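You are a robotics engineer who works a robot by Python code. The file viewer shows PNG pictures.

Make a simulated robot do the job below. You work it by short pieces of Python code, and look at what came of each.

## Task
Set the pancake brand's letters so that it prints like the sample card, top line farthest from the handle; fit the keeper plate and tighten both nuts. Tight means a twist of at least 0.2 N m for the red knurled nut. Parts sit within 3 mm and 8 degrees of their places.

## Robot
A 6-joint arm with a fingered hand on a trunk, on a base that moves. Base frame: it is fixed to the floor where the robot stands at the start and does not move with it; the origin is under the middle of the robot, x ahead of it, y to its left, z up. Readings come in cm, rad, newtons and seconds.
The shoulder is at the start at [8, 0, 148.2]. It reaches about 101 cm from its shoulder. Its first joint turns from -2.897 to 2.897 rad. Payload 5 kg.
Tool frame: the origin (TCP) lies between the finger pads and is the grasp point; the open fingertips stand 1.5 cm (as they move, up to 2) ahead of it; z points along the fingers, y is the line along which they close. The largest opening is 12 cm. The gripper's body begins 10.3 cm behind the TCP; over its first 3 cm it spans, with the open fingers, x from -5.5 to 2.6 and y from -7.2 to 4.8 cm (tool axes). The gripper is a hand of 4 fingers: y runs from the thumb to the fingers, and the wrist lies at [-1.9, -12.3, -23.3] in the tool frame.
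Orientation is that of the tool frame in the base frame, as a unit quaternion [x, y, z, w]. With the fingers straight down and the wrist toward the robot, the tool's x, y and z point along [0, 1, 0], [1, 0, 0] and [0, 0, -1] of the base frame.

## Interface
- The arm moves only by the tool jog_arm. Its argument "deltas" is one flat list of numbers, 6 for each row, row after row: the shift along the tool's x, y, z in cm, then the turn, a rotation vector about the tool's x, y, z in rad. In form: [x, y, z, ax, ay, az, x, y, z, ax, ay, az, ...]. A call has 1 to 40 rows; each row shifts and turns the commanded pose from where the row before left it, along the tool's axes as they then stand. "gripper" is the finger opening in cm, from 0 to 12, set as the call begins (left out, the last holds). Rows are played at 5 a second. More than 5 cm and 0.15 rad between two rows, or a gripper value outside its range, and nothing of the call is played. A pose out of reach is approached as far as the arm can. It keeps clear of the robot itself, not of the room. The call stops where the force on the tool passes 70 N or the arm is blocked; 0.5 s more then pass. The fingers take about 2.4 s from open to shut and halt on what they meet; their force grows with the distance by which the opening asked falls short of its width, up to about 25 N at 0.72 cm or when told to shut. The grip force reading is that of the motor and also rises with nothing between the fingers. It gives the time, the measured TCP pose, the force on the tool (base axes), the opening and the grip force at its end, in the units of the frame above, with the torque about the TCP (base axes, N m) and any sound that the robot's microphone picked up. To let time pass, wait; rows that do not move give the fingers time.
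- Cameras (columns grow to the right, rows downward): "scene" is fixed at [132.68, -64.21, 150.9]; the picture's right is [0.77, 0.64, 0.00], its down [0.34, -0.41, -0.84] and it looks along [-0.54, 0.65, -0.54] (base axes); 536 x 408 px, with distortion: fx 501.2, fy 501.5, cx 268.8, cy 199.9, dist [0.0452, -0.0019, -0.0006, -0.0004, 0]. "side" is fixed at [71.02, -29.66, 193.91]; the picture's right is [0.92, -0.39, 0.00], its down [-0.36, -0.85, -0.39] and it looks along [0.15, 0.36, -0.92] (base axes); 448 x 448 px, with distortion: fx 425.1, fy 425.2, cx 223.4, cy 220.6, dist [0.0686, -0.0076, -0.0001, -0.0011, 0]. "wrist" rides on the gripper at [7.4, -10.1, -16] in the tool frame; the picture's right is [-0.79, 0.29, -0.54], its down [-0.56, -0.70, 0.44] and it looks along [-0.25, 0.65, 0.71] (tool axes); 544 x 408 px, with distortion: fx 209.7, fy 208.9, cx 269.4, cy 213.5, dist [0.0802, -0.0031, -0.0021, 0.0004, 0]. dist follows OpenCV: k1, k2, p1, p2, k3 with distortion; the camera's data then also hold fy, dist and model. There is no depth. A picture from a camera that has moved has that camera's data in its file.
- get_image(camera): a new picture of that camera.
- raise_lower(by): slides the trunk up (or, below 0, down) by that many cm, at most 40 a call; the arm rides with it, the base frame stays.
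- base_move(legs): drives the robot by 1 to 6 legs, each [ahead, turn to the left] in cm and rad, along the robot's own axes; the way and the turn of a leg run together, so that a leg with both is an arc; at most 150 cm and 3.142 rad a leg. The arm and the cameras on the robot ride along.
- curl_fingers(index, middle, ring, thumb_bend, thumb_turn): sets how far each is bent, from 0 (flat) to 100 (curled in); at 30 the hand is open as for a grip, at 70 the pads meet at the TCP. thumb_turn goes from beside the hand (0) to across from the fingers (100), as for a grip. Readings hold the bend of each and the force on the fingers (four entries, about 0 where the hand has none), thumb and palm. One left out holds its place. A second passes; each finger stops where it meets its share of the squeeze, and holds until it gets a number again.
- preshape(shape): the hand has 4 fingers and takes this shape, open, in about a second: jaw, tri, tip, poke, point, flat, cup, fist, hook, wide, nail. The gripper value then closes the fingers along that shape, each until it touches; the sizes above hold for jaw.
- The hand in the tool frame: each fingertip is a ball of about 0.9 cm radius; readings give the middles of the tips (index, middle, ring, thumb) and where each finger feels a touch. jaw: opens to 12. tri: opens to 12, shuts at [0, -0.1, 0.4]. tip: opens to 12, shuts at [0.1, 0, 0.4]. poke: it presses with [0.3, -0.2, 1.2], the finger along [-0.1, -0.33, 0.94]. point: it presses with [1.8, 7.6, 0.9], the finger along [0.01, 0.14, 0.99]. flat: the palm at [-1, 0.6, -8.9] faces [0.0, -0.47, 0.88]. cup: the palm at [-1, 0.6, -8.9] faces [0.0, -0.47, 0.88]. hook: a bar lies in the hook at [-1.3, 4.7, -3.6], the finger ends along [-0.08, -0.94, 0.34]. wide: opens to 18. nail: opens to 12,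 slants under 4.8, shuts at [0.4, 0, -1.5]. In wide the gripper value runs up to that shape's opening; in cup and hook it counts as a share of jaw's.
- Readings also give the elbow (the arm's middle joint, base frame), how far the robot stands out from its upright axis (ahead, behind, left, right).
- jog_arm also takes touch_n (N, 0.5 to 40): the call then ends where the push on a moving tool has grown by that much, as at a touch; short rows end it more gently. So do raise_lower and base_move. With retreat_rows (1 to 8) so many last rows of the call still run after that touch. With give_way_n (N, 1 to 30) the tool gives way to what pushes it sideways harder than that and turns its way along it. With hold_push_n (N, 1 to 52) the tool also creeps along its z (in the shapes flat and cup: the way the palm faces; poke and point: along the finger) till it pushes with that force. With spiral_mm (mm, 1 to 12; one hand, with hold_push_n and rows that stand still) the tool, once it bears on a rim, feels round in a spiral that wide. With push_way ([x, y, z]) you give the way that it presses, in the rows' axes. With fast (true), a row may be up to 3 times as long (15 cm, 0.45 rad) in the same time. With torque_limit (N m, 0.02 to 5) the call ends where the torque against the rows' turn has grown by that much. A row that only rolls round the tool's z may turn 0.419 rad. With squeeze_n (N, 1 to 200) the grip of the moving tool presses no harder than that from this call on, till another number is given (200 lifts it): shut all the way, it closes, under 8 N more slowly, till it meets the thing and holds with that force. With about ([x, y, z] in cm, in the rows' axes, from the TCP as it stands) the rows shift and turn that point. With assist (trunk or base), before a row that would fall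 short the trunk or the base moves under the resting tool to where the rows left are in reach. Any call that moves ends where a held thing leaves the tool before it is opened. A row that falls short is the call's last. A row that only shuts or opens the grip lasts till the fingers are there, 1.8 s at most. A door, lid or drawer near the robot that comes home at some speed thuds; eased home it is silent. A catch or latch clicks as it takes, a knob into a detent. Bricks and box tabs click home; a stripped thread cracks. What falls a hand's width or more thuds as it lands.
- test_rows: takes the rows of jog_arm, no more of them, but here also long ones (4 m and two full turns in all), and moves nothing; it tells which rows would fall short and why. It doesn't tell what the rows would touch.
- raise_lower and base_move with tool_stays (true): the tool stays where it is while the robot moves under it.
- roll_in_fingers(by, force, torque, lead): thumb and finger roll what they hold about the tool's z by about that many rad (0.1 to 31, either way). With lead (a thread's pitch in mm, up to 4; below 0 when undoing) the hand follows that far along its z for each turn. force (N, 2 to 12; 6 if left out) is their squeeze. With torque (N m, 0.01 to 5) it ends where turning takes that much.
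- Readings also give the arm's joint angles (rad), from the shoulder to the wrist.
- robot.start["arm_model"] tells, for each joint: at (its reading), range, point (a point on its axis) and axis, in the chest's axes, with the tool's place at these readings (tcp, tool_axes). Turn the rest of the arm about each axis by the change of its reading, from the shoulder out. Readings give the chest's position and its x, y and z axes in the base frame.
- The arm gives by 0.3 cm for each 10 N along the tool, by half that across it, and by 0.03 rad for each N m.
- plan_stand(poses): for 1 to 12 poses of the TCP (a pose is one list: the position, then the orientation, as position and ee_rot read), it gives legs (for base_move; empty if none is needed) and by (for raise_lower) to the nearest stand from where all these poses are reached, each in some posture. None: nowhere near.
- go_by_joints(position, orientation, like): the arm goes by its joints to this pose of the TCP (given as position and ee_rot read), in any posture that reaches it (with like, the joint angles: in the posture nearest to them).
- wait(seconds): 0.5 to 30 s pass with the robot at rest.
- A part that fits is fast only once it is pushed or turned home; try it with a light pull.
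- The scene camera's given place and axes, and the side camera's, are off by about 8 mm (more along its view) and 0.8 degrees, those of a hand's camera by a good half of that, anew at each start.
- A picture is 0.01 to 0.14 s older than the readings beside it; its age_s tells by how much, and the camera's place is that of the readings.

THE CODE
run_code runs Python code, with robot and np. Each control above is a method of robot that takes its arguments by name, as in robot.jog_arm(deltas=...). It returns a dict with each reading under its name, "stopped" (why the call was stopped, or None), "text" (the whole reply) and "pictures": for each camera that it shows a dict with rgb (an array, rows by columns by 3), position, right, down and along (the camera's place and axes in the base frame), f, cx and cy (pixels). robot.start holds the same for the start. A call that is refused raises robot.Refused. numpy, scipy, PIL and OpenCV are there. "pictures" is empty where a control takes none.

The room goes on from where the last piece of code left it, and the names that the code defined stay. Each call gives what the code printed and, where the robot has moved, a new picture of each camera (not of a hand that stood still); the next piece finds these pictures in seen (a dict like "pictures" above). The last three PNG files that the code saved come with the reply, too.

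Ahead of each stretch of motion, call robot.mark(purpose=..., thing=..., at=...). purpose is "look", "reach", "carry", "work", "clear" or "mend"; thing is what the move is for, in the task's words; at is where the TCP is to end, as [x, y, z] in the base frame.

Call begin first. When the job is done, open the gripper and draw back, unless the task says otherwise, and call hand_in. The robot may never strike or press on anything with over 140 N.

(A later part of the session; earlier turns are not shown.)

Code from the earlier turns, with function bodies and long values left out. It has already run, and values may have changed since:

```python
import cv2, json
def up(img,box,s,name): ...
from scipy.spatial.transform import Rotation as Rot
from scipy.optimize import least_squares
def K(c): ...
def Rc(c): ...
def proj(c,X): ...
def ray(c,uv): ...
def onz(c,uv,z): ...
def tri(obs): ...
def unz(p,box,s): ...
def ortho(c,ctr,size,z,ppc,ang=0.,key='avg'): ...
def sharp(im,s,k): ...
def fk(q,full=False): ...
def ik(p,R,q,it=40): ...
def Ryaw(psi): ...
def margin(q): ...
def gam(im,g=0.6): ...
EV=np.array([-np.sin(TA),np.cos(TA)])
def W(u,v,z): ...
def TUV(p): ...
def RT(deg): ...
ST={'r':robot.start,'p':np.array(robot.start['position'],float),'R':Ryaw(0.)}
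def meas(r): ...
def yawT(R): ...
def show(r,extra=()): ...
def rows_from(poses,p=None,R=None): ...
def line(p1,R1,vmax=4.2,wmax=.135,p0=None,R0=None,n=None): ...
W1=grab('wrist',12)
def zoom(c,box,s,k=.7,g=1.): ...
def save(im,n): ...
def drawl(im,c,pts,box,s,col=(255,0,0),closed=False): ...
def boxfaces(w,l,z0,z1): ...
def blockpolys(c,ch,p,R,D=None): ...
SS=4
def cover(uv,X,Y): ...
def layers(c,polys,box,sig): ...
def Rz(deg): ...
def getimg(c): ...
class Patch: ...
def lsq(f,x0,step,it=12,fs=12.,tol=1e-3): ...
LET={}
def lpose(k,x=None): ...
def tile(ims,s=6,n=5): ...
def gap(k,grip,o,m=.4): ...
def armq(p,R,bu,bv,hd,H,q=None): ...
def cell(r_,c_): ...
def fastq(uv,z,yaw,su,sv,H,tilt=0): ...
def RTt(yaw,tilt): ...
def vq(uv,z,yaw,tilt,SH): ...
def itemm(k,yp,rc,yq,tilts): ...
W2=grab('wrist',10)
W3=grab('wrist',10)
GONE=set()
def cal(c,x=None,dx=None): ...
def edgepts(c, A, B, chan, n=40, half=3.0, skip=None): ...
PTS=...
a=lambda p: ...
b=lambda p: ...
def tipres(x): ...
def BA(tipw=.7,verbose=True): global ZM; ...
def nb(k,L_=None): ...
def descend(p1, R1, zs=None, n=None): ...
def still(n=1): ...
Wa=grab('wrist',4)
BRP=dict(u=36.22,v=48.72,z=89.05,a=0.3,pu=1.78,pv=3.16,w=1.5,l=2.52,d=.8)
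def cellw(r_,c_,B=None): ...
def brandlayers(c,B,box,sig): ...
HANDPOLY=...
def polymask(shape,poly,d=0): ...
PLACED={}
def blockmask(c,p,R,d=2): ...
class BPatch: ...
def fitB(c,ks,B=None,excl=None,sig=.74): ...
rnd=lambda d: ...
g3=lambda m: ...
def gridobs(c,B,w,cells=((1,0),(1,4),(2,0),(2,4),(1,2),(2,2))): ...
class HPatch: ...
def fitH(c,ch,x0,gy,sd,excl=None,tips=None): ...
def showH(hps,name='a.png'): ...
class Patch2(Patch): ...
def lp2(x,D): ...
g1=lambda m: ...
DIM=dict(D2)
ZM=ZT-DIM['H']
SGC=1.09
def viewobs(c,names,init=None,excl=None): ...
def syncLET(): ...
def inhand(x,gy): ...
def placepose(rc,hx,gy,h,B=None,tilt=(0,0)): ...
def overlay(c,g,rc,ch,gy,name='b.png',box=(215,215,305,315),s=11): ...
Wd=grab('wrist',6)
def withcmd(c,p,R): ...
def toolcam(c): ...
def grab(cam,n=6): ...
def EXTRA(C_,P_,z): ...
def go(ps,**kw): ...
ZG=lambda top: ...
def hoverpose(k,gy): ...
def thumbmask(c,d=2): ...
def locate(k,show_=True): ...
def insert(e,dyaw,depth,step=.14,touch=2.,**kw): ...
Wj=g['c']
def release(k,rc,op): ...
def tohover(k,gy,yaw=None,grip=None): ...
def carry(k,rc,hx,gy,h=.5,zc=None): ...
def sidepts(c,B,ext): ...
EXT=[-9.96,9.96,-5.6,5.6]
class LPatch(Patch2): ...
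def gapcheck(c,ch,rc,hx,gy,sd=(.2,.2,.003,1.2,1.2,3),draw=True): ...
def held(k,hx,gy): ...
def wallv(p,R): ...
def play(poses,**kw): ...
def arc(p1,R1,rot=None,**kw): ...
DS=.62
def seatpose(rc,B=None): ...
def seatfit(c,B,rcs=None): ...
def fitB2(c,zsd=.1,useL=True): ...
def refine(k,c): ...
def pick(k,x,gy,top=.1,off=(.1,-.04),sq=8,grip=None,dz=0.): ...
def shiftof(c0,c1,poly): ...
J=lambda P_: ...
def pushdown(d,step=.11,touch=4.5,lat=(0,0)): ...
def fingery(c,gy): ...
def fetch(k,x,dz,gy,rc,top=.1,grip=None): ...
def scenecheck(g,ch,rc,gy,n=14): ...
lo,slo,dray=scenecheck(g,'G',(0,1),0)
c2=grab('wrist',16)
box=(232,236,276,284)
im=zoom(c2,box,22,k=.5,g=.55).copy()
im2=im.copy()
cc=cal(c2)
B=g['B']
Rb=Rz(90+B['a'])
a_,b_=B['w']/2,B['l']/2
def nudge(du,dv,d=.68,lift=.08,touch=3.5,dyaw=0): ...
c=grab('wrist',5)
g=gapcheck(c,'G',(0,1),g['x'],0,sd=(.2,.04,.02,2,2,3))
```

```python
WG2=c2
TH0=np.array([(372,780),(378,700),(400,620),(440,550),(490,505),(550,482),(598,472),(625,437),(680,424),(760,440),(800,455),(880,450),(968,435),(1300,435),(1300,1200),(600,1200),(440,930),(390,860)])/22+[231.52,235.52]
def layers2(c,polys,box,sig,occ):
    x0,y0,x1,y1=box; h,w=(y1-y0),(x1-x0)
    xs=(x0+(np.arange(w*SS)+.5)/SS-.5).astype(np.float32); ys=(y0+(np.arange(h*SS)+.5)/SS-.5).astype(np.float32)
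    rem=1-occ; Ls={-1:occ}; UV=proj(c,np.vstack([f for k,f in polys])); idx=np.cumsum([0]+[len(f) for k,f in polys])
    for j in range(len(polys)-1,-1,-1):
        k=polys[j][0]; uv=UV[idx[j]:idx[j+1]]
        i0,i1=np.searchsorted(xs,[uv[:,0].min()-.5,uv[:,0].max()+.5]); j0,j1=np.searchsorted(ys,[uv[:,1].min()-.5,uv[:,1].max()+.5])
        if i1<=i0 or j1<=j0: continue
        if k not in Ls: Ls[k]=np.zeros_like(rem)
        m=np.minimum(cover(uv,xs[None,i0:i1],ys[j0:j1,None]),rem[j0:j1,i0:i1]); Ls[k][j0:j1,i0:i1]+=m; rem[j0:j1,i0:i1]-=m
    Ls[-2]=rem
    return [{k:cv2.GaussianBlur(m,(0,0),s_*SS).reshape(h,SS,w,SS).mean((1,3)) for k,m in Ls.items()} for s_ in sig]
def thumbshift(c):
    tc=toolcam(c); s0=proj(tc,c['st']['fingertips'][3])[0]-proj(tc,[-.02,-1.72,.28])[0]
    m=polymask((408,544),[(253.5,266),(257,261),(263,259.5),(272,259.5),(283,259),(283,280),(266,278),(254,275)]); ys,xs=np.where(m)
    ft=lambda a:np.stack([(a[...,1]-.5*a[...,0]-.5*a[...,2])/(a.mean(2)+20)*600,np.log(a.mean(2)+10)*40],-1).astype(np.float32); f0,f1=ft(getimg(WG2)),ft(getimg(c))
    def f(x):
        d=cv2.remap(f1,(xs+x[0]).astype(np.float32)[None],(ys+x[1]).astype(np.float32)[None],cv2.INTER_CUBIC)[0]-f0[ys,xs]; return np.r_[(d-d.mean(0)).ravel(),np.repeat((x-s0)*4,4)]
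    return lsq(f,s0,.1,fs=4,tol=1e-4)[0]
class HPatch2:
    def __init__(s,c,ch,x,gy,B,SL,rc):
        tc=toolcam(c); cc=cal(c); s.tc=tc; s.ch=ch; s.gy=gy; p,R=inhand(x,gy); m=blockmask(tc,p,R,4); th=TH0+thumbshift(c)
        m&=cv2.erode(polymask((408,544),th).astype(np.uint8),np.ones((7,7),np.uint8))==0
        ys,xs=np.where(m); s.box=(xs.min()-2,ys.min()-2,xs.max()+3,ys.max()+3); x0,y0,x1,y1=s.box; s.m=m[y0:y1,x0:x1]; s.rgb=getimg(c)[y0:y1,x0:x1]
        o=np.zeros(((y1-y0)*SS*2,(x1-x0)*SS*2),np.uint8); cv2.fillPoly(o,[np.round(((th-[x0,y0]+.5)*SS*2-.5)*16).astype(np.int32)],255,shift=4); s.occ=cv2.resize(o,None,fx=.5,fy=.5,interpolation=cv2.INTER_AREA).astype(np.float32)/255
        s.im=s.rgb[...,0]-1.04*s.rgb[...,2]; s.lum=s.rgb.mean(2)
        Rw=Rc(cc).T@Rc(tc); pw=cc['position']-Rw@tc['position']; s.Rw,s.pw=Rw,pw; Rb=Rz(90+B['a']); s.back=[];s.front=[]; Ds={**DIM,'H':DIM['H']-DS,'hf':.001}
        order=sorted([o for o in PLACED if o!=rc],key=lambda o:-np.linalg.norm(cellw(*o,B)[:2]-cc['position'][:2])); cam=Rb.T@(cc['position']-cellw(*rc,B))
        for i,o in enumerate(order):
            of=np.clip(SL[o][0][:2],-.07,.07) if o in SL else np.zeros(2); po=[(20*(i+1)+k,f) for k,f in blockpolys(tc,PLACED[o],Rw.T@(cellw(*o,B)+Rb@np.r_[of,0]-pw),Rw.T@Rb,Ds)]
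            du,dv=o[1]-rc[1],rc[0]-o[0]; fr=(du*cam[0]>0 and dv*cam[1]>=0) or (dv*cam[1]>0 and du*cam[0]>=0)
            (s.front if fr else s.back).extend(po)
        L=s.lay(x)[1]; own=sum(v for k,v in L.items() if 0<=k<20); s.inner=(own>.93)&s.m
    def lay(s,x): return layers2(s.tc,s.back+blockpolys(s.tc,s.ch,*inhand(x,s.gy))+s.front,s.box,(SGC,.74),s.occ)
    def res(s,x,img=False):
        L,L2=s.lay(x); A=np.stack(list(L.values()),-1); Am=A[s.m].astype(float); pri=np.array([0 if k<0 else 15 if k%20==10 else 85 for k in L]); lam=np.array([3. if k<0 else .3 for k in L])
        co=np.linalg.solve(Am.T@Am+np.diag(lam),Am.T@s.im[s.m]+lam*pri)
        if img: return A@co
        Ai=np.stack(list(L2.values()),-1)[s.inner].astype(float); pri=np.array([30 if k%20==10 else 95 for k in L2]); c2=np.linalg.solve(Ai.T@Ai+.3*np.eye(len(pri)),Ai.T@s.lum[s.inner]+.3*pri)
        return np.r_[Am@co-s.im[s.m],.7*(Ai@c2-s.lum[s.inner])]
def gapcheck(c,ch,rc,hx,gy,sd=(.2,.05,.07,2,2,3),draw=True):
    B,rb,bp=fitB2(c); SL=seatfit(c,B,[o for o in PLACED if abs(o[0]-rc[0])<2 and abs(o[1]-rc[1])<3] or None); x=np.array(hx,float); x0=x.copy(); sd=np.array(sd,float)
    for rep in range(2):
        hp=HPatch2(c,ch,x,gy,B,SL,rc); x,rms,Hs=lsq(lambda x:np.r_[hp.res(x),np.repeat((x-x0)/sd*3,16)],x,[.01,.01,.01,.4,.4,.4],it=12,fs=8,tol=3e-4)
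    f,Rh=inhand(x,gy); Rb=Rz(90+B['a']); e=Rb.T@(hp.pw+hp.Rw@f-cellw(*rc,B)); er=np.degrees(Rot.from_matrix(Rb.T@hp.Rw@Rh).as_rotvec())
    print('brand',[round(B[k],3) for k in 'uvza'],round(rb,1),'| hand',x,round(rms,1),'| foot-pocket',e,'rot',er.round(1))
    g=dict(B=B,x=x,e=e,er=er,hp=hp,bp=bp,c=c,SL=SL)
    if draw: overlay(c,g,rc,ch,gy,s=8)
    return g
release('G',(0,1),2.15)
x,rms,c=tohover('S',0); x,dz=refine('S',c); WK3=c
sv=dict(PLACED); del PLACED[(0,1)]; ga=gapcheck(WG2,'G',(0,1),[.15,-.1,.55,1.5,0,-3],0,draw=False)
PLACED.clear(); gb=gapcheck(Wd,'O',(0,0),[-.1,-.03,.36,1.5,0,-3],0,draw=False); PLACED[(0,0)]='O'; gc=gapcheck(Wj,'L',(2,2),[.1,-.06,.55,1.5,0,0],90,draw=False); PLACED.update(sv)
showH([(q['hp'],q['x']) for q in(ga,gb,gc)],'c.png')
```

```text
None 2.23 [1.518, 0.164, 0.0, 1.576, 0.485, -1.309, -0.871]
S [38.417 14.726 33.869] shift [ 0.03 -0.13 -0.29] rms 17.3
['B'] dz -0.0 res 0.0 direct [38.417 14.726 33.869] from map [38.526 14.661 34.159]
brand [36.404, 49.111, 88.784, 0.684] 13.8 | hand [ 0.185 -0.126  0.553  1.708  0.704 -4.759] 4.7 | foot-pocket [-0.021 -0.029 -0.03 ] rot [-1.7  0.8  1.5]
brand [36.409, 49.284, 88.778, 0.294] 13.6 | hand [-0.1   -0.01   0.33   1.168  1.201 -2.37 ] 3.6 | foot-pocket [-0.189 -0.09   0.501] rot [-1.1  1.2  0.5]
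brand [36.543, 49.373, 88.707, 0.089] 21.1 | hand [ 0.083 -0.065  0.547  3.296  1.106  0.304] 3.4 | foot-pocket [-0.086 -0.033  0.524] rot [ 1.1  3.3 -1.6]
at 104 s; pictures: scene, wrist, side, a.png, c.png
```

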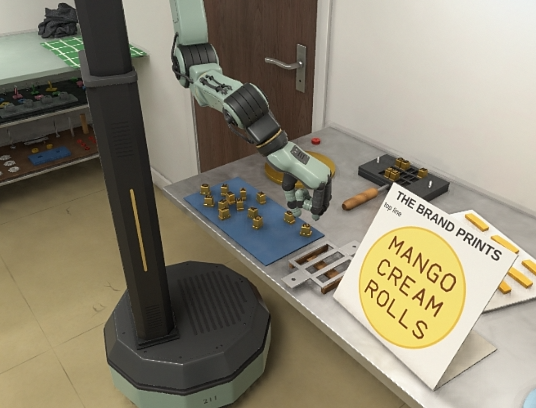

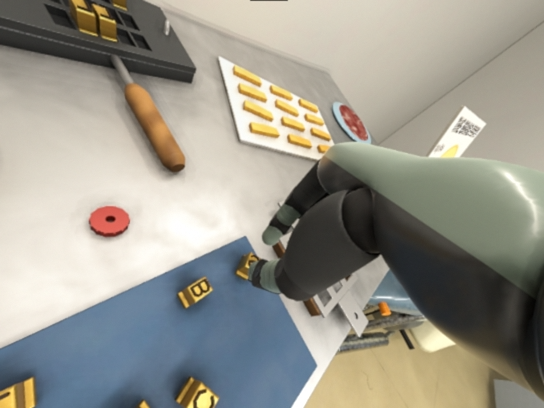

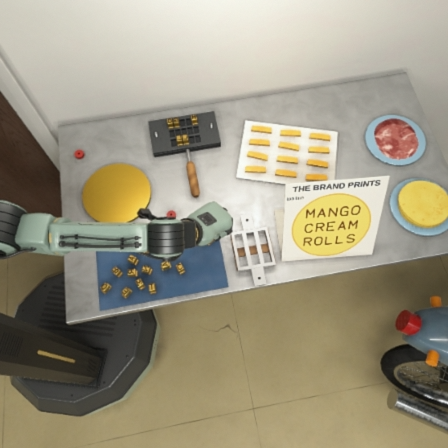

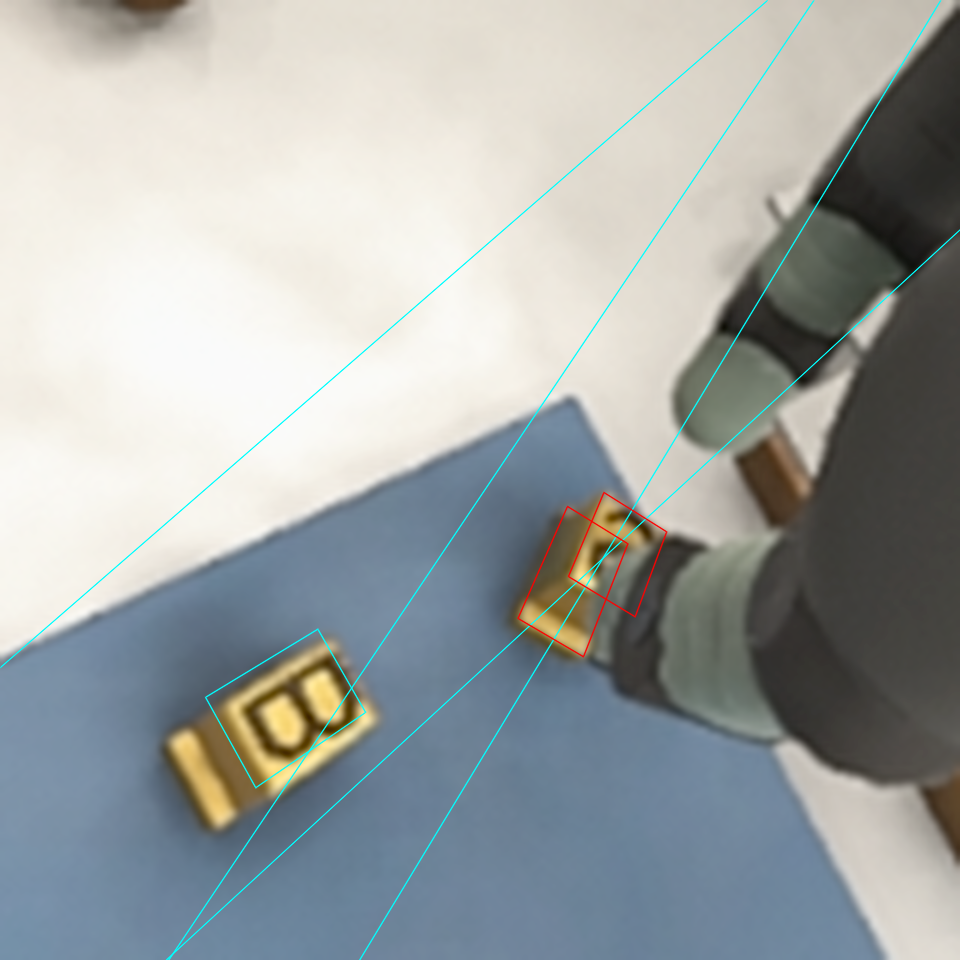

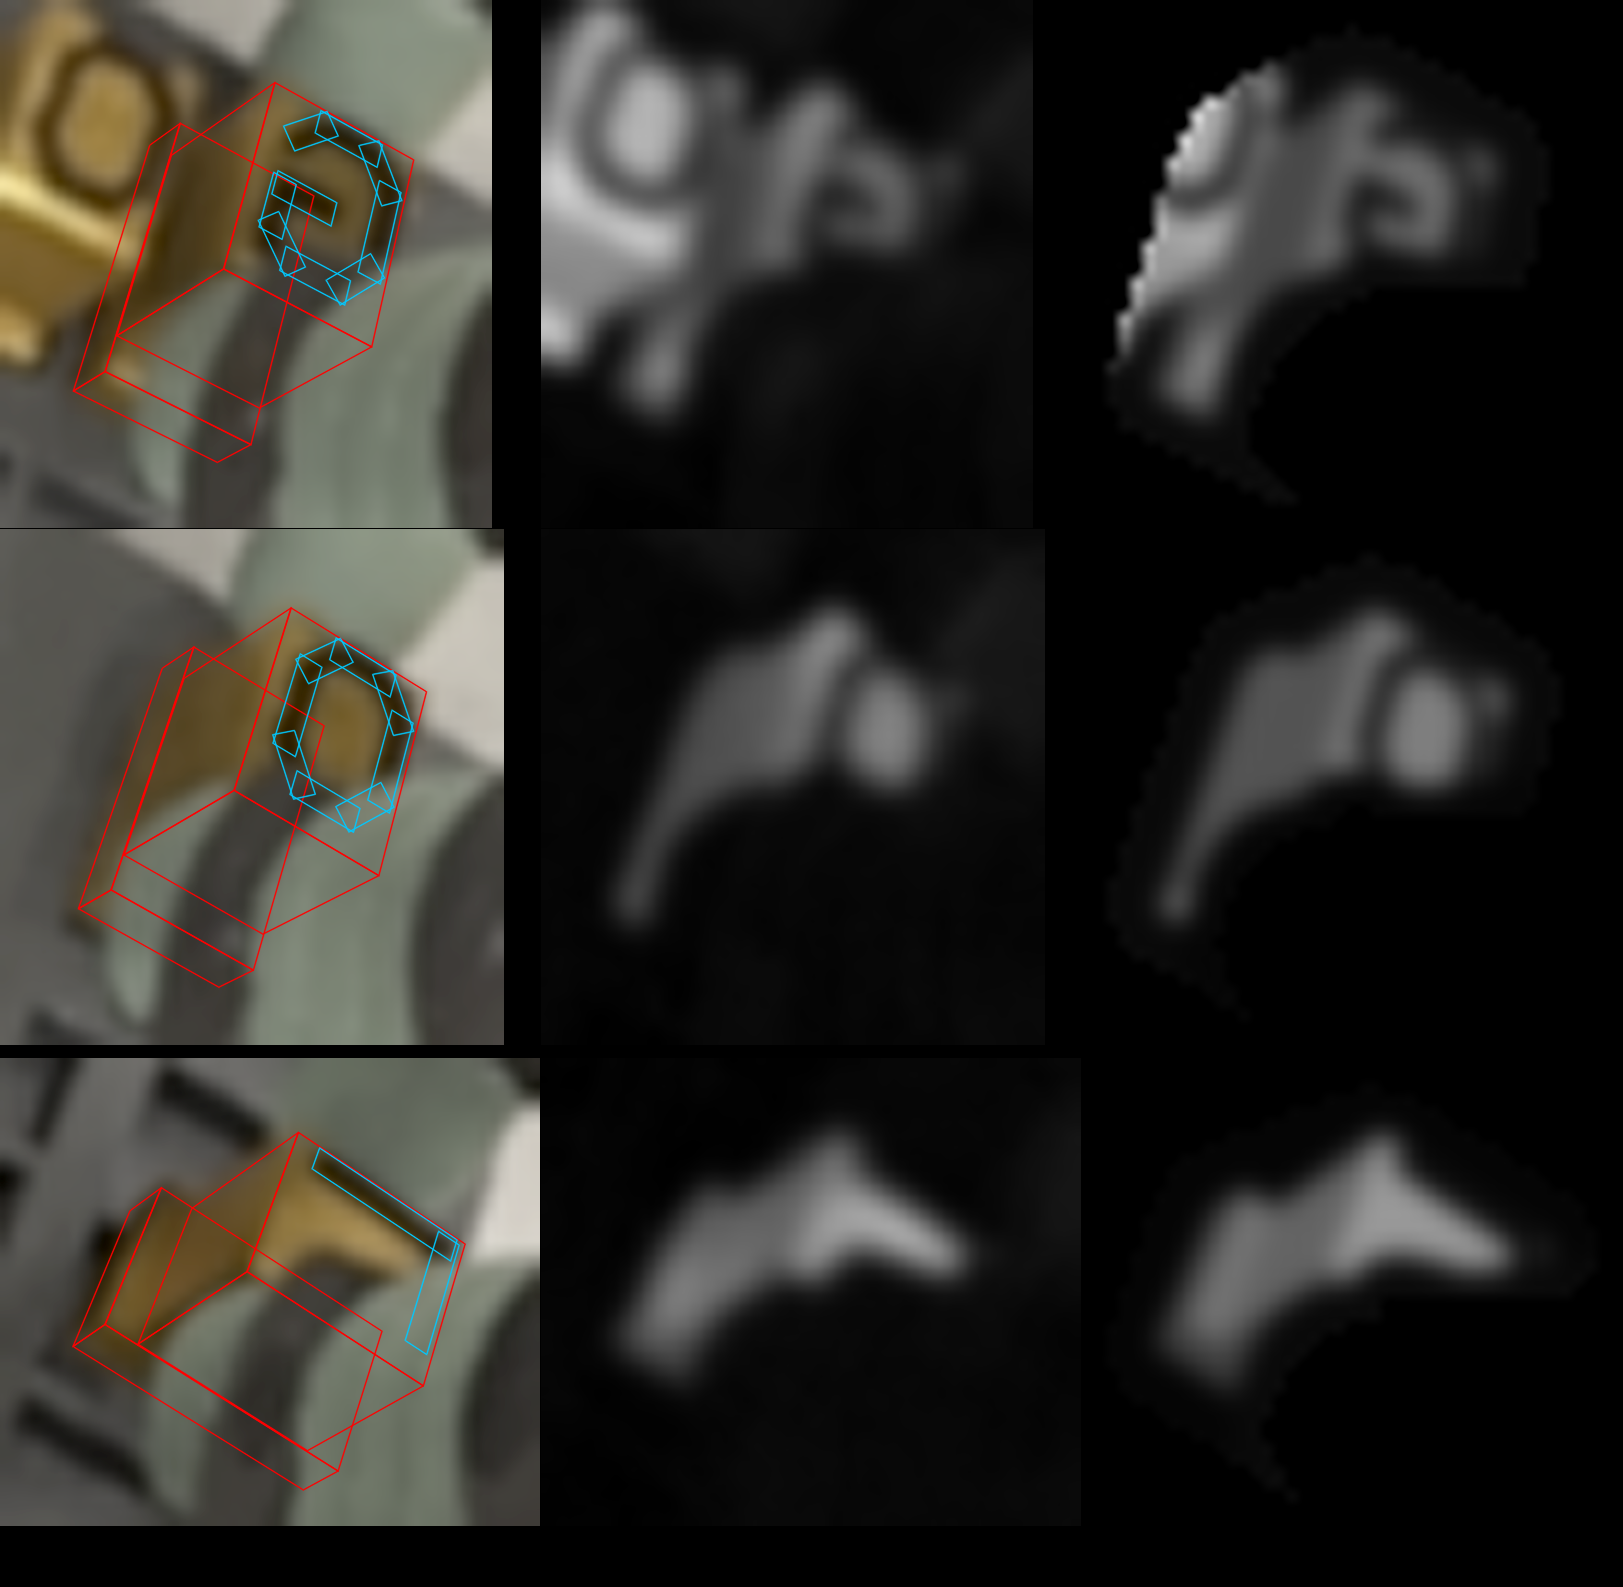

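```python
MATL={'F':('matA','matB'),'R':('matB','matC'),'N':('matD','matC'),'L':('matA','matD')}
def matpts(c):
    cc=cal(c); ex=polymask((408,544),HANDPOLY,10)|thumbmask(c,8) if 'st' in c else polymask((408,544),HANDPOLY,25); out={}
    for o in LET:
        uv=proj(cc,lpose(o)[0])[0]
        if -50<uv[0]<600 and -50<uv[1]<460 and (lpose(o)[0]-cc['position'])@cc['along']>5 and (o not in GONE or 'old' in c): ex|=blockmask(cc,*lpose(o),4)
    for s_,(a_,b_) in MATL.items():
        A_,B_=PTS[a_],PTS[b_]; ts=np.linspace(0,1,50); ok=[t for t in ts if (A_+(B_-A_)*t-cc['position'])@cc['along']>7]
        if len(ok)<5: continue
        E=edgepts(cc,A_+(B_-A_)*ok[0],A_+(B_-A_)*ok[-1],lambda im:im[...,0],n=50,half=3.5); E=[uv for uv,gm in E if gm>15 and not ex[int(uv[1]),int(uv[0])]]
        if len(E)>5: out[s_]=np.array(E)
    return out
acc={s_:[] for s_ in MATL}
for c_ in(W1,W2,W3,Wa):
    c_['old']=1
    if 'fingertips' not in c_.get('st',{}): c_.pop('st',None)
    for s_,E in matpts(c_).items():
        Q=TUV(onz(cal(c_),E,ZM)); Q=Q[np.linalg.norm(Q[:,:2]-TUV(c_['position'])[:2],axis=1)<26]
        if len(Q)>3: acc[s_].append(Q); print(s_,len(Q),Q[:,0 if s_ in'LR' else 1].mean().round(2),end='; ')
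    print()
MATC={}
for s_,L_ in acc.items():
    if L_: Q=np.vstack(L_); i=0 if s_ in'LR' else 1; MATC[s_]=float(np.median(Q[:,i]))
print(MATC)
def camfit(k,c,skip=()):
    cc=cal(c); ex=thumbmask(c)|polymask((408,544),HANDPOLY[4:-4],2); names=[]; exd=cv2.dilate(ex.astype(np.uint8),np.ones((21,21),np.uint8))
    for o in LET:
        if o in GONE or o==k or (lpose(o)[0]-cc['position'])@cc['along']<7: continue
        uv=proj(cc,lpose(o)[0]+[0,0,1.5])[0]
        if 25<uv[0]<520 and 25<uv[1]<385 and not exd[int(uv[1]),int(uv[0])]: names.append(o)
    names=sorted(names,key=lambda o:np.linalg.norm(LET[o][:2]-LET[k][:2]))[:6]; V=viewobs(cc,names,LET,ex); ME=matpts(c); ctr=LET[k][:2]
    def f(x):
        a_=-x[3]/50; Rr=np.array([[np.cos(a_),-np.sin(a_)],[np.sin(a_),np.cos(a_)]]); tf=lambda P_:(TUV(P_)[:,:2]-x[:2]-ctr)@Rr.T+ctr; out=[]
        for o,v in V.items(): out.append(tf(onz(cc,v[2],ZM+x[2]+DIM['H']*.8))[0]-LET[o][:2])
        for s_,E in ME.items():
            if s_ in MATC: Q=tf(onz(cc,E,ZM+x[2])); w=1/(1+(np.linalg.norm(Q-TUV(cc['position'])[:2],axis=1)/20)**2); out.append((Q[:,0 if s_ in'LR' else 1]-MATC[s_])*w*.35)
        return np.concatenate(out+[[x[2]*.25,x[3]*.15]])
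    s=least_squares(f,np.zeros(4),loss='soft_l1',f_scale=.03); return s,V,ME,ex
def refine(k,c):
    s,V,ME,ex=camfit(k,c); dz=s.x[2]; cc=cal(c)
    x0,rms,uv,pa=viewobs(cc,[k],LET,ex)[k]; x=np.r_[TUV(onz(cc,uv,ZM+dz+DIM['H']*.8)[0])[:2],x0[2]]; xm=LET[k]+[s.x[0],s.x[1],np.degrees(s.x[3]/50)]
    print(list(V),list(ME),'dz',round(dz,3),'res',np.abs(s.fun[:-2]).max(initial=0).round(2),'direct',x,round(rms),'from map',xm)
    return (x+xm)/2 if np.linalg.norm(x[:2]-xm[:2])<.25 else x,dz
def held(k,hx,gy):
    c=grab('wrist',4); HELD[k]=c; ex=np.zeros((408,544),bool); cc=cal(c)
    for o in LET:
        if o!=k and o not in GONE and np.linalg.norm(LET[o][:2]-LET[k][:2])<8: ex|=blockmask(cc,*lpose(o),2)
    s,V,ME,_=camfit(k,c); zin=ST['p'][2]-(ZM+s.x[2]+DIM['H']-.4); print('planned z',round(hx[2],2),'seen z',round(zin,2),'map shift',s.x[:2]); hx=hx.copy(); hx[2]=.7*zin+.3*(hx[2]+.06)
    ex&=~blockmask(toolcam(c),*inhand(hx,gy),0)
    x_,rms,hp,sd=fitH(c,k[0],hx,gy,[.2,.2,.003,1.2,1.2,3],ex); print('held',x_,round(rms,1)); return np.r_[x_[:3],1.2,0,x_[5]*.8]
HELD={}
def fetch(k,x,dz,gy,rc,top=.05,grip=None):
    ST['p']=ST['p']-[0,0,dz*.8]; dz*=.2
    hx=pick(k,x,gy,top=top,dz=dz,grip=grip); t0=ST['r']['touch']; hx=held(k,hx,gy)
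    c=carry(k,rc,hx,gy); t1=ST['r']['touch']; ym=np.mean([t[i][1] for t in(t0,t1) for i in(0,3)]); print('touch mid y',round(ym,3)); hx[1]=.5*hx[1]+.5*ym
    g=gapcheck(c,k[0],rc,hx,gy,sd=(.2,.07,.05,2,2,3)); showH([(g['hp'],g['x'])]); return g
x,dz=refine('S',WK3)
g=fetch('S',x,dz,0,(2,0))
```

```text
F 37 18.12; N 11 1.78; L 46 7.9; 
F 37 18.01; N 11 1.72; L 46 7.97; 
F 25 17.89; N 26 1.63; 
F 24 17.89; N 23 1.62; 
{'F': 17.999705139164586, 'N': 1.6333869095042284, 'L': 7.936309503301281}
['B'] ['F', 'R', 'N'] dz -0.215 res 0.17 direct [38.557 14.727 33.869] 17 from map [38.602 14.86  34.413]
z read-cmd -0.04 open 1.47 ff [6.9, 0.0, 0.0, 0.0, 7.0, 0.0] tips [0.16, 1.47, 0.48] [0.03, -1.72, 0.31] touch [[0.1, 0.83, 0.51], None, None, [0.01, -0.86, 0.24]] None
planned z 0.45 seen z 0.47 map shift [0.245 0.017]
held [ 0.023  0.021  0.48  -0.369 -1.473 -3.074] 11.1
stop None open 1.47 ff [6.9, 0.0, 0.0, 0.0, 7.0, 0.1] tips [0.16, 1.47, 0.48] [0.03, -1.72, 0.31] touch [[0.07, 0.91, 0.48], None, None, [0.03, -0.88, 0.26]]
touch mid y 0.0
brand [36.7, 49.334, 88.806, 0.555] 4.8 | hand [ 0.035  0.005  0.495  1.1    0.916 -1.916] 3.2 | foot-pocket [-0.29  -0.055  0.454] rot [-1.1  0.9 -0.6]
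at 111 s; pictures: scene, wrist, side, b.png, a.png
```

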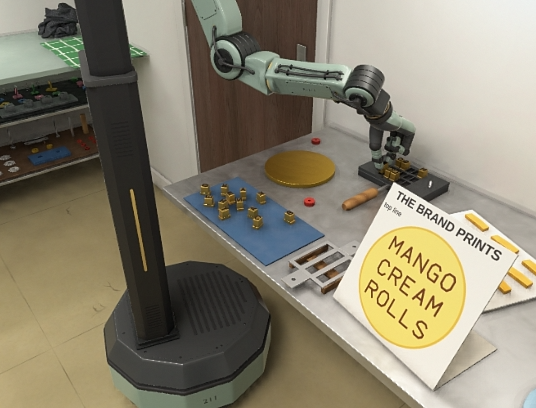

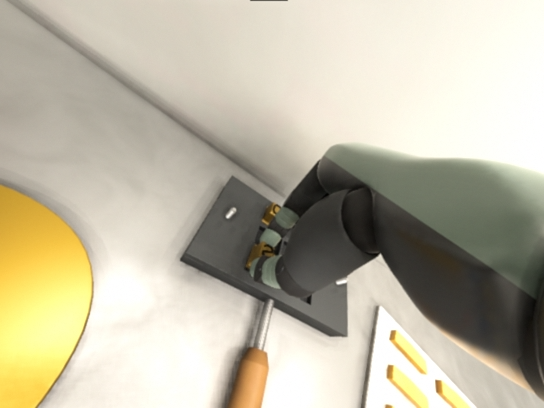

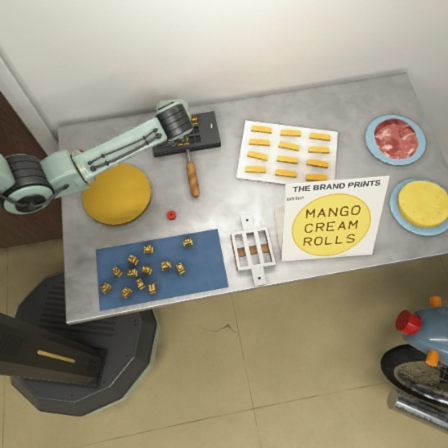

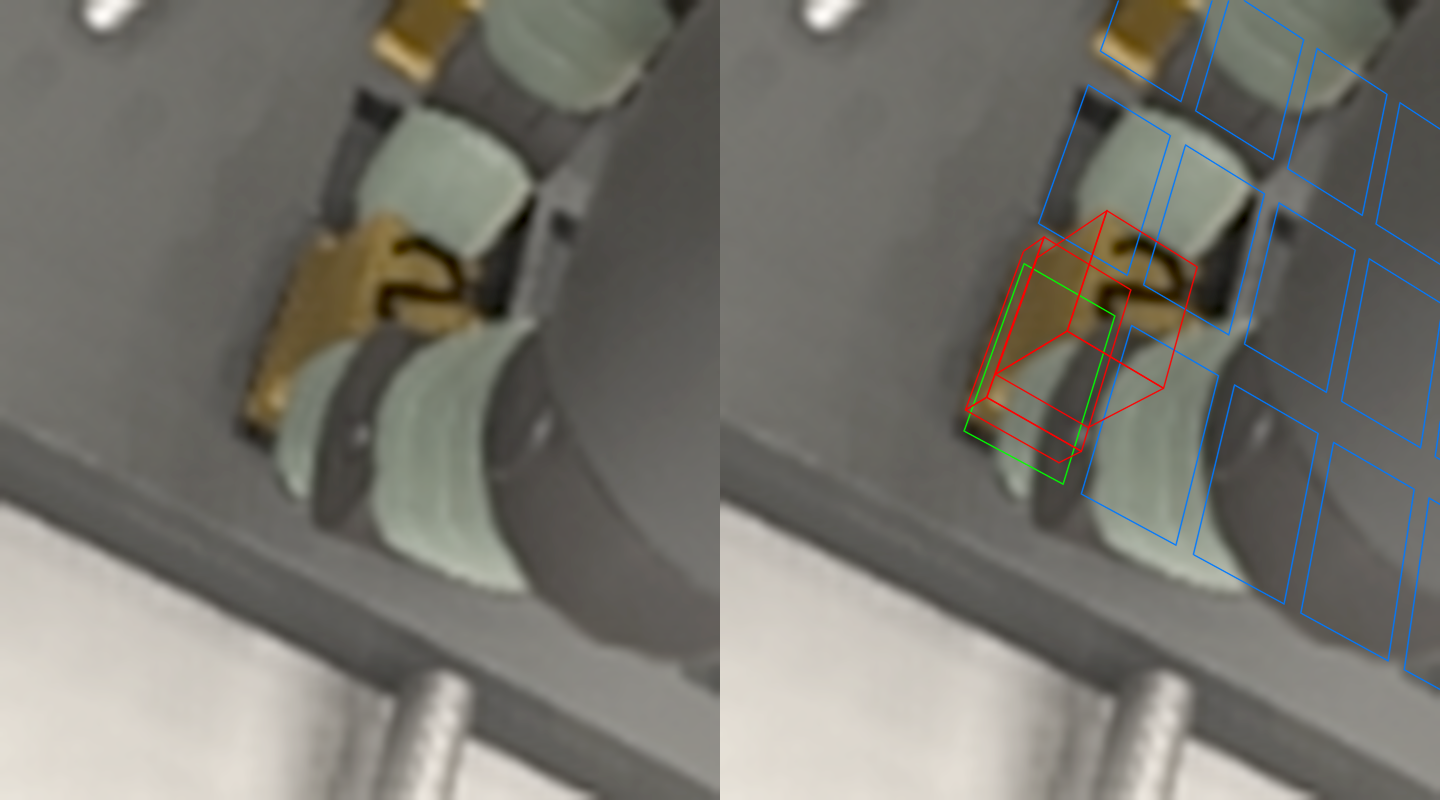

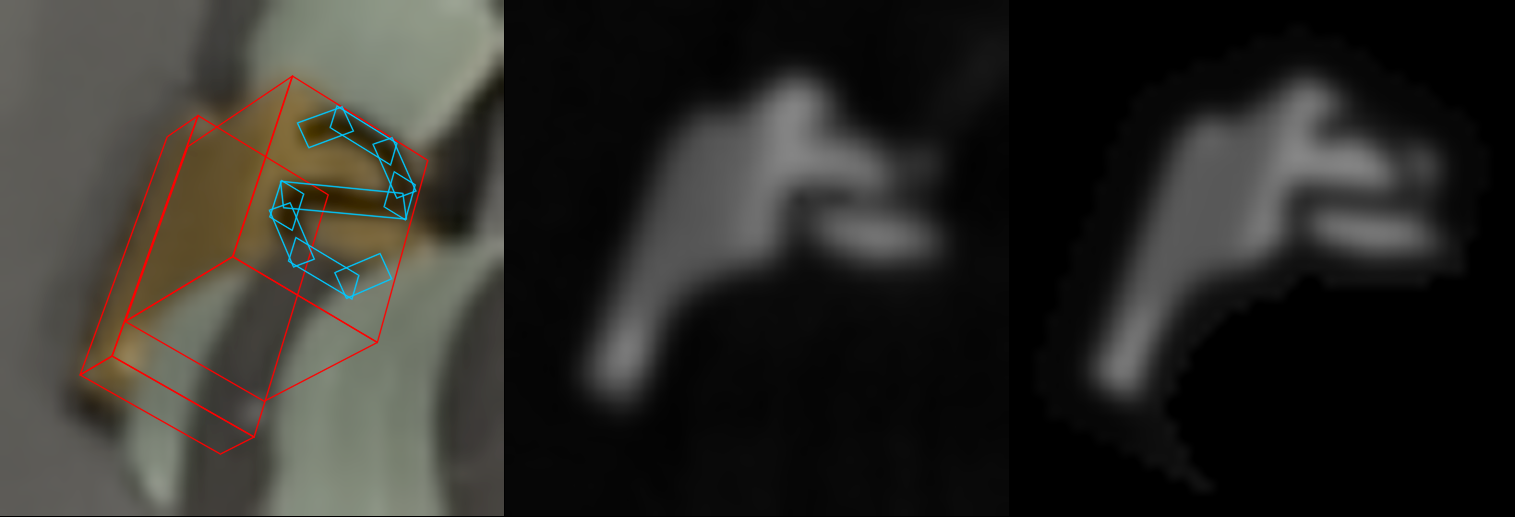

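```python
from scipy.ndimage import gaussian_filter1d
def edgepts2(cc,A_,B_,inward,half,sign,n=40):
    im=getimg(cc).mean(2).astype(np.float32); out=[]
    for t in np.linspace(.03,.97,n):
        P_=A_+(B_-A_)*t; uv=proj(cc,[P_,P_+(B_-A_)*.001,P_+inward*.01]); d=uv[1]-uv[0]; d/=np.linalg.norm(d); nn=np.array([-d[1],d[0]]); nn*=-np.sign(nn@(uv[2]-uv[0]))
        if not(8<uv[0,0]<536 and 8<uv[0,1]<400): continue
        s=np.arange(-half-1,half+1.01,.1); pr=sum(cv2.remap(im,*[(uv[0]+o*d+s[:,None]*nn).astype(np.float32)[None,:,i] for i in(0,1)],cv2.INTER_CUBIC)[0] for o in(-1,0,1))/3
        gr=sign*gaussian_filter1d(pr,4,order=1,mode='nearest')*10; i=np.argmax(gr[10:-10])+10; w=np.clip(gr-.5*gr[i],0,None)*(np.abs(s-s[i])<1.5)
        if gr[i]>3 and 10<i<len(s)-11: out.append(uv[0]+nn*(w@s/w.sum()))
    return out
def sidepts(c,B,ext):
    cc=cal(c); Rb=Rz(90+B['a']); o=cellw(1,2,B); hm=polymask((408,544),HANDPOLY,5); out={}
    for rc in PLACED: hm|=blockmask(cc,*seatpose(rc,B),4)
    hm|=polymask((408,544),cv2.convexHull(proj(cc,o+np.array([(x_,y_,z_) for x_ in(-.9,.9) for y_ in(-5.4,-9) for z_ in(-.2,-2)])@Rb.T).astype(np.float32))[:,0],2)
    for sx in(-8.2,8.2): hm|=polymask((408,544),cv2.convexHull(proj(cc,o+np.array([(sx+x_,y_,z_) for x_ in(-.4,.4) for y_ in(-.4,.4) for z_ in(0,2.2)])@Rb.T).astype(np.float32))[:,0],4)
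    cl=Rb.T@(cc['position']-o)
    for nm,(A_,B_),inw in(('L',((ext[0],ext[2]),(ext[0],ext[3])),(1,0,0)),('R',((ext[1],ext[2]),(ext[1],ext[3])),(-1,0,0)),('N',((ext[0],ext[2]),(ext[1],ext[2])),(0,1,0)),('F',((ext[0],ext[3]),(ext[1],ext[3])),(0,-1,0))):
        outd=-(cl-[*A_,0])@np.array(inw); wpx=outd*2.2/(cl[2]+2.2)*11; dzz=0; sign=1; half=2.5
        if outd>0:
            if wpx>4: sign=-1; half=2.
            else: dzz=-2.2*(1 if wpx>1.5 else .8)
        E=[uv for uv in edgepts2(cc,o+Rb@[*A_,dzz],o+Rb@[*B_,dzz],Rb@inw,half,sign) if not hm[int(uv[1]),int(uv[0])]]
        if len(E)>4: out[nm]=(np.array(E),dzz,1. if outd<=0 else .7)
    return out
HANDPOLY2=np.array([(249,270),(250,262),(258,248),(259.5,238),(261,232),(270,219),(281,202),(298,183),(316,162),(326,147),(345,139),(544,150),(544,408),(520,408),(470,362),(430,318),(398,280),(381,258),(360,268),(340,280),(312,298),(296,300),(284,296),(277,289),(262,284),(252,278)],float)
_BP=BPatch
class BPatch(_BP):
    def __init__(s,c,excl=None,sig=.74,B=None):
        B=B or BRP; sh=c['rgb'].shape[:2]; Rb=Rz(90+B['a']); uv=proj(c,cellw(1,2,B)+np.array([(-5.2,-5,0),(5.2,-5,0),(5.2,5,0),(-5.2,5,0)])@Rb.T)
        m=polymask(sh,uv); m[:3]=0;m[-3:]=0;m[:,:3]=0;m[:,-3:]=0
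        if c['cam']=='wrist':
            m&=~polymask(sh,HANDPOLY2,3); I=getimg(c); m&=cv2.dilate(((I[...,0]-I[...,2])>28).astype(np.uint8),np.ones((5,5),np.uint8))==0
        if excl is not None: m&=~excl
        for rc in PLACED: m&=~blockmask(c,*seatpose(rc,B),1)
        ys,xs=np.where(m); s.box=(max(0,xs.min()-2),max(0,ys.min()-2),min(sh[1],xs.max()+3),min(sh[0],ys.max()+3)); x0,y0,x1,y1=s.box
        s.m=m[y0:y1,x0:x1]; s.im=getimg(c)[y0:y1,x0:x1].mean(2); Y,X=np.mgrid[y0:y1,x0:x1]; s.X=(X-X.mean())/30; s.Y=(Y-Y.mean())/30; s.sig=sig
def fitB2(c,zsd=.12,useL=True,verbose=False):
    cc=cal(c); ks=['u','v','z','a']; B=dict(BRP)
    for rep in range(2):
        sp=sidepts(c,B,EXT); SL=seatfit(c,B) if useL else {}; bp=BPatch(cc,None,.74,B)
        def parts(x):
            B2={**B,**dict(zip(ks,x))}; Rb=Rz(90+B2['a']); P1={};P2={}
            for s_,(E,dzz,w) in sp.items(): P1[s_]=((onz(cc,E,B2['z']+dzz)-cellw(1,2,B2))@Rb)[:,0 if s_ in'LR' else 1]-EXT['LRNF'.index(s_)]
            for rc,(x_,rms,uv) in SL.items(): P2[rc]=((onz(cc,uv,B2['z']-DS+2.25)[0]-cellw(*rc,B2))@Rb)[:2]
            return B2,P1,P2
        def f(x):
            B2,P1,P2=parts(x); out=[bp.res(cc,B2)]+[np.repeat(v*300*sp[s_][2],8) for s_,v in P1.items()]+[np.repeat(v*150,40) for v in P2.values()]
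            return np.concatenate(out+[np.repeat((x[2]-BRP['z'])/zsd*8,50),np.repeat((x[3]-BRP['a'])/.5*8,50)])
        x,rms,Hs=lsq(f,[B[k] for k in ks],[.01,.01,.01,.2],tol=1e-4); B2,P1,P2=parts(x); B=dict(B2)
    if verbose: print('   edges',{s_:(len(v),round(float(np.median(v)),3)) for s_,v in P1.items()},'letters',{k:v.round(2).tolist() for k,v in P2.items()})
    return B,rms,bp
cS=g['c']; sv=dict(PLACED)
for nm,c_,pl in(('d',Wd,[]),('j',Wj,[(0,0)]),('G',WG2,[(0,0),(2,2),(0,4),(2,1)]),('S',cS,list(sv))):
    PLACED.clear(); PLACED.update({k:sv[k] for k in pl}); B,rms,bp=fitB2(c_,verbose=True); print(nm,[round(float(B[k]),3) for k in 'uvza'],round(rms,1))
g=gapcheck(cS,'S',(2,0),g['x'],0,sd=(.2,.07,.03,2,2,3)); lo,slo,dray=scenecheck(g,'S',(2,0),0)
```

```text
edges {'L': (40, -0.025), 'R': (29, 0.004), 'N': (26, 0.025), 'F': (13, -0.01)} letters {}
d [36.397, 49.283, 88.792, 0.302] 13.3
   edges {'L': (40, -0.043), 'R': (25, 0.002), 'N': (15, 0.013), 'F': (40, -0.006)} letters {(0, 0): [-0.02, -0.01]}
j [36.527, 49.375, 88.729, 0.099] 20.9
   edges {'L': (40, -0.007), 'R': (29, -0.011), 'N': (31, -0.007), 'F': (12, 0.01)} letters {(0, 0): [-0.01, 0.06], (2, 2): [-0.01, 0.03], (2, 1): [0.03, 0.06]}
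G [36.406, 49.111, 88.782, 0.691] 13.1
   edges {'L': (40, -0.002), 'R': (19, 0.001), 'N': (34, -0.007), 'F': (11, 0.009)} letters {}
S [36.467, 49.114, 89.018, 0.6] 6.5
brand [np.float64(36.467), np.float64(49.114), np.float64(89.018), np.float64(0.6)] 6.5 | hand [ 0.035  0.005  0.495  1.1    0.916 -1.916] 3.3 | foot-pocket [-0.057  0.165  0.241] rot [-1.1  0.9 -0.6]
scene: shift px [ 0.083 -0.069] lower by -0.249 +- 0.09 sig 1.23 rms 3.9 -> e [-0.157  0.026  0.491]
at 111 s; pictures: b.png, c.png
```

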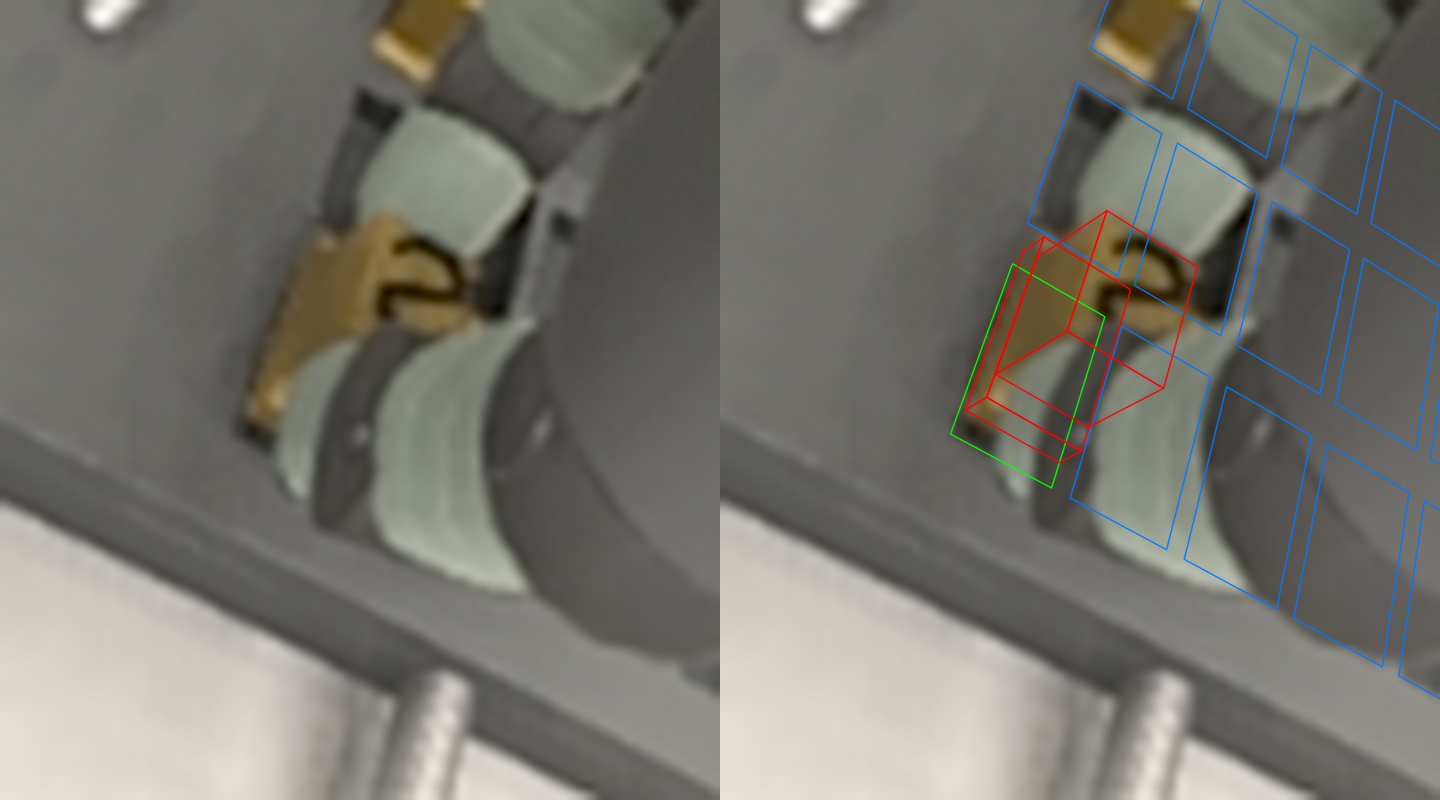

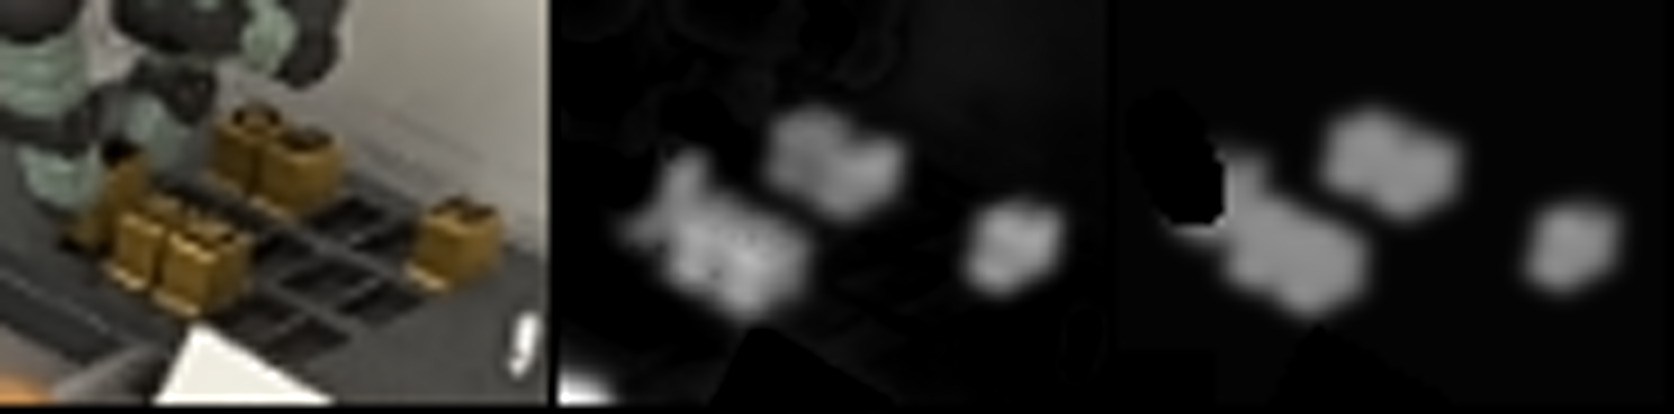

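```python
MATC.update(F=17.93,N=1.665,L=7.97)
r=insert(g['e']+dray*(-.09),-.3,.7,touch=3.5)
c=grab('wrist',5); B,rms,bp=fitB2(c,verbose=True); print([round(float(B[k]),3) for k in 'uvza']); g=gapcheck(c,'S',(2,0),g['x']+[.036,.05,-.09,0,0,0],0,sd=(.2,.07,.02,2,2,3))
```

```text
9 rows; None | below rim ~ read 0.89 cmd 0.7 F [-0.1, 0.4, -1.0] ff [7.6, 0.0, 0.1, 0.0, 7.0, 0.0]
   edges {'L': (40, -0.003), 'R': (20, 0.005), 'N': (25, -0.003), 'F': (11, 0.003)} letters {}
[36.414, 49.134, 89.032, 0.915]
brand [np.float64(36.414), np.float64(49.134), np.float64(89.032), np.float64(0.915)] 6.7 | hand [ 0.037  0.017  0.409  0.866 -4.125 -0.424] 4.7 | foot-pocket [ 0.228  0.062 -0.714] rot [-1.  -4.1 -2.1]
at 113 s; pictures: scene, wrist, side, b.png
```

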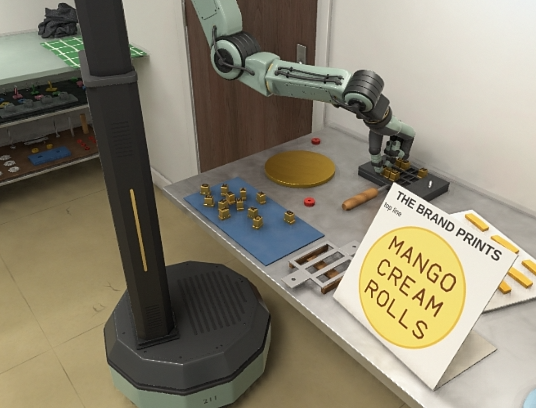

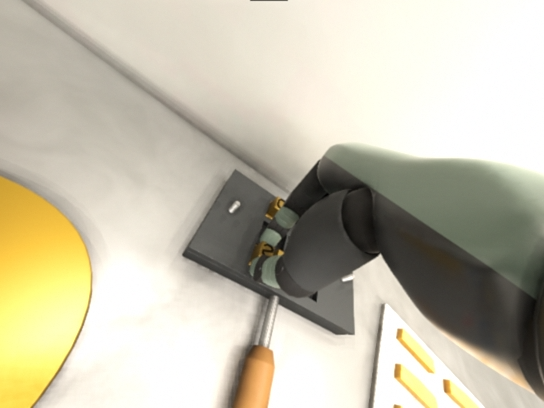

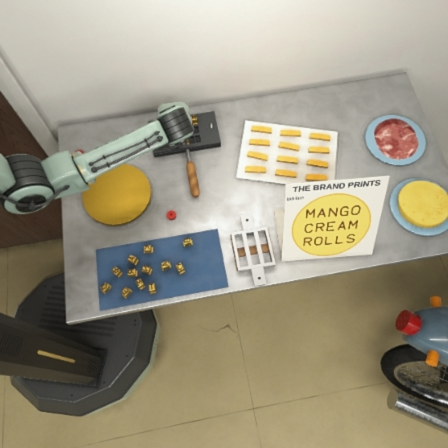

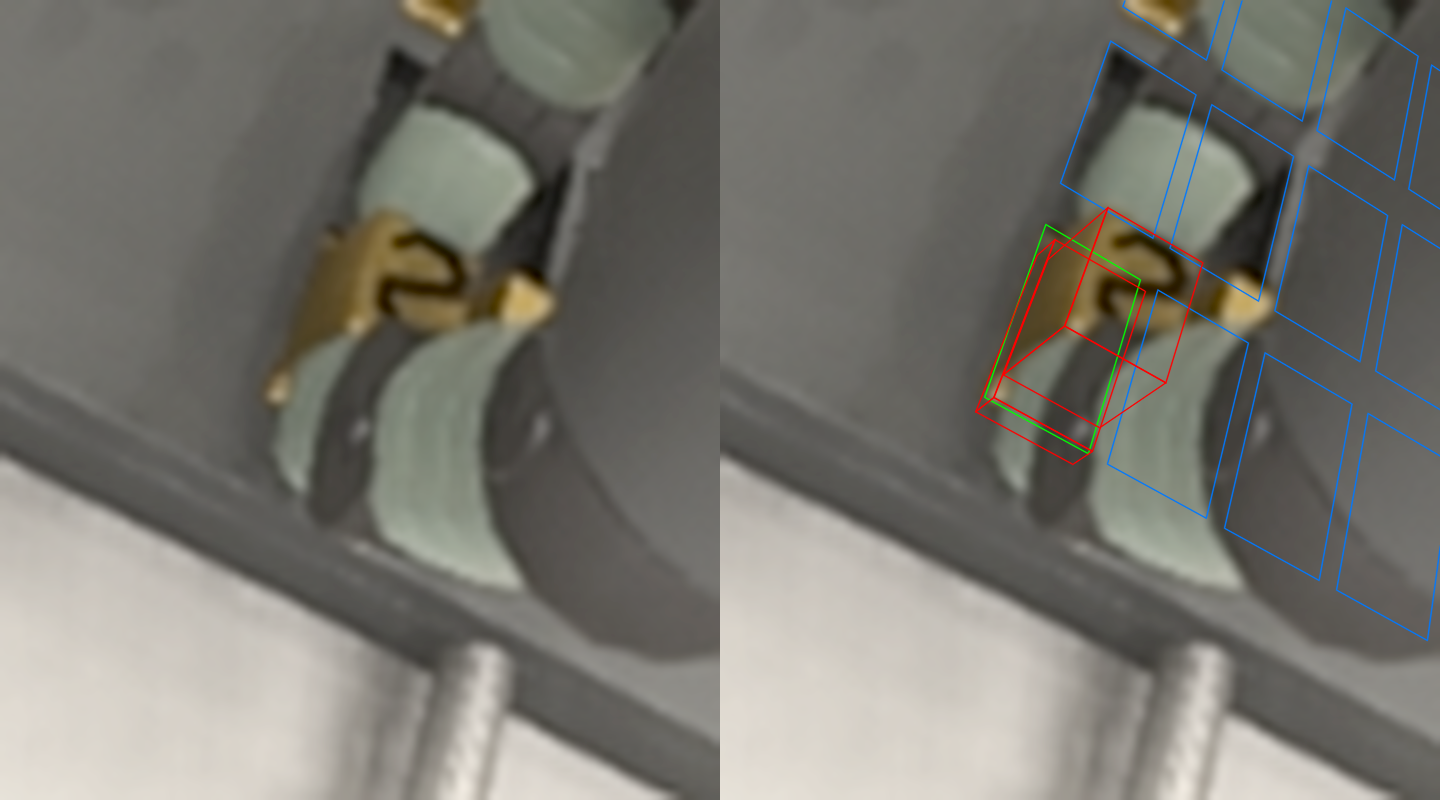

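```python
ST['p']=ST['p']+np.r_[.14*EV,-.2]; ST['R']=Rot.from_euler('z',np.radians(-.22)).as_matrix()@ST['R']
release('S',(2,0),2.15)
x,rms,c=tohover('O1',0); x,dz=refine('O1',c); show(ST['r']); print(TUV(ST['p']))
```

```text
None 2.1 [2.168, -0.3, 0.0, 2.054, 0.656, -1.733, -1.485]
O1 [10.149  6.648 39.46 ] shift [ 0.04 -0.19 -0.24] rms 5.7
[] ['F', 'L'] dz 0.0 res 0.01 direct [10.149  6.648 39.46 ] 6 from map [ 9.875  6.644 39.713]
t 117.8 stop None uvz [ 9.871  6.992 92.04 ] yaw 39.6 zax [ 0.002 -0.001 -1.   ] F [0.3, 0.5, 0.0] open 2.1 grip 0.0 ff [0.1, 0.0, 0.0, 0.1, 0.0, 0.0]
[10.106  6.834 91.955]
at 118 s; pictures: scene, wrist, side, a.png
```

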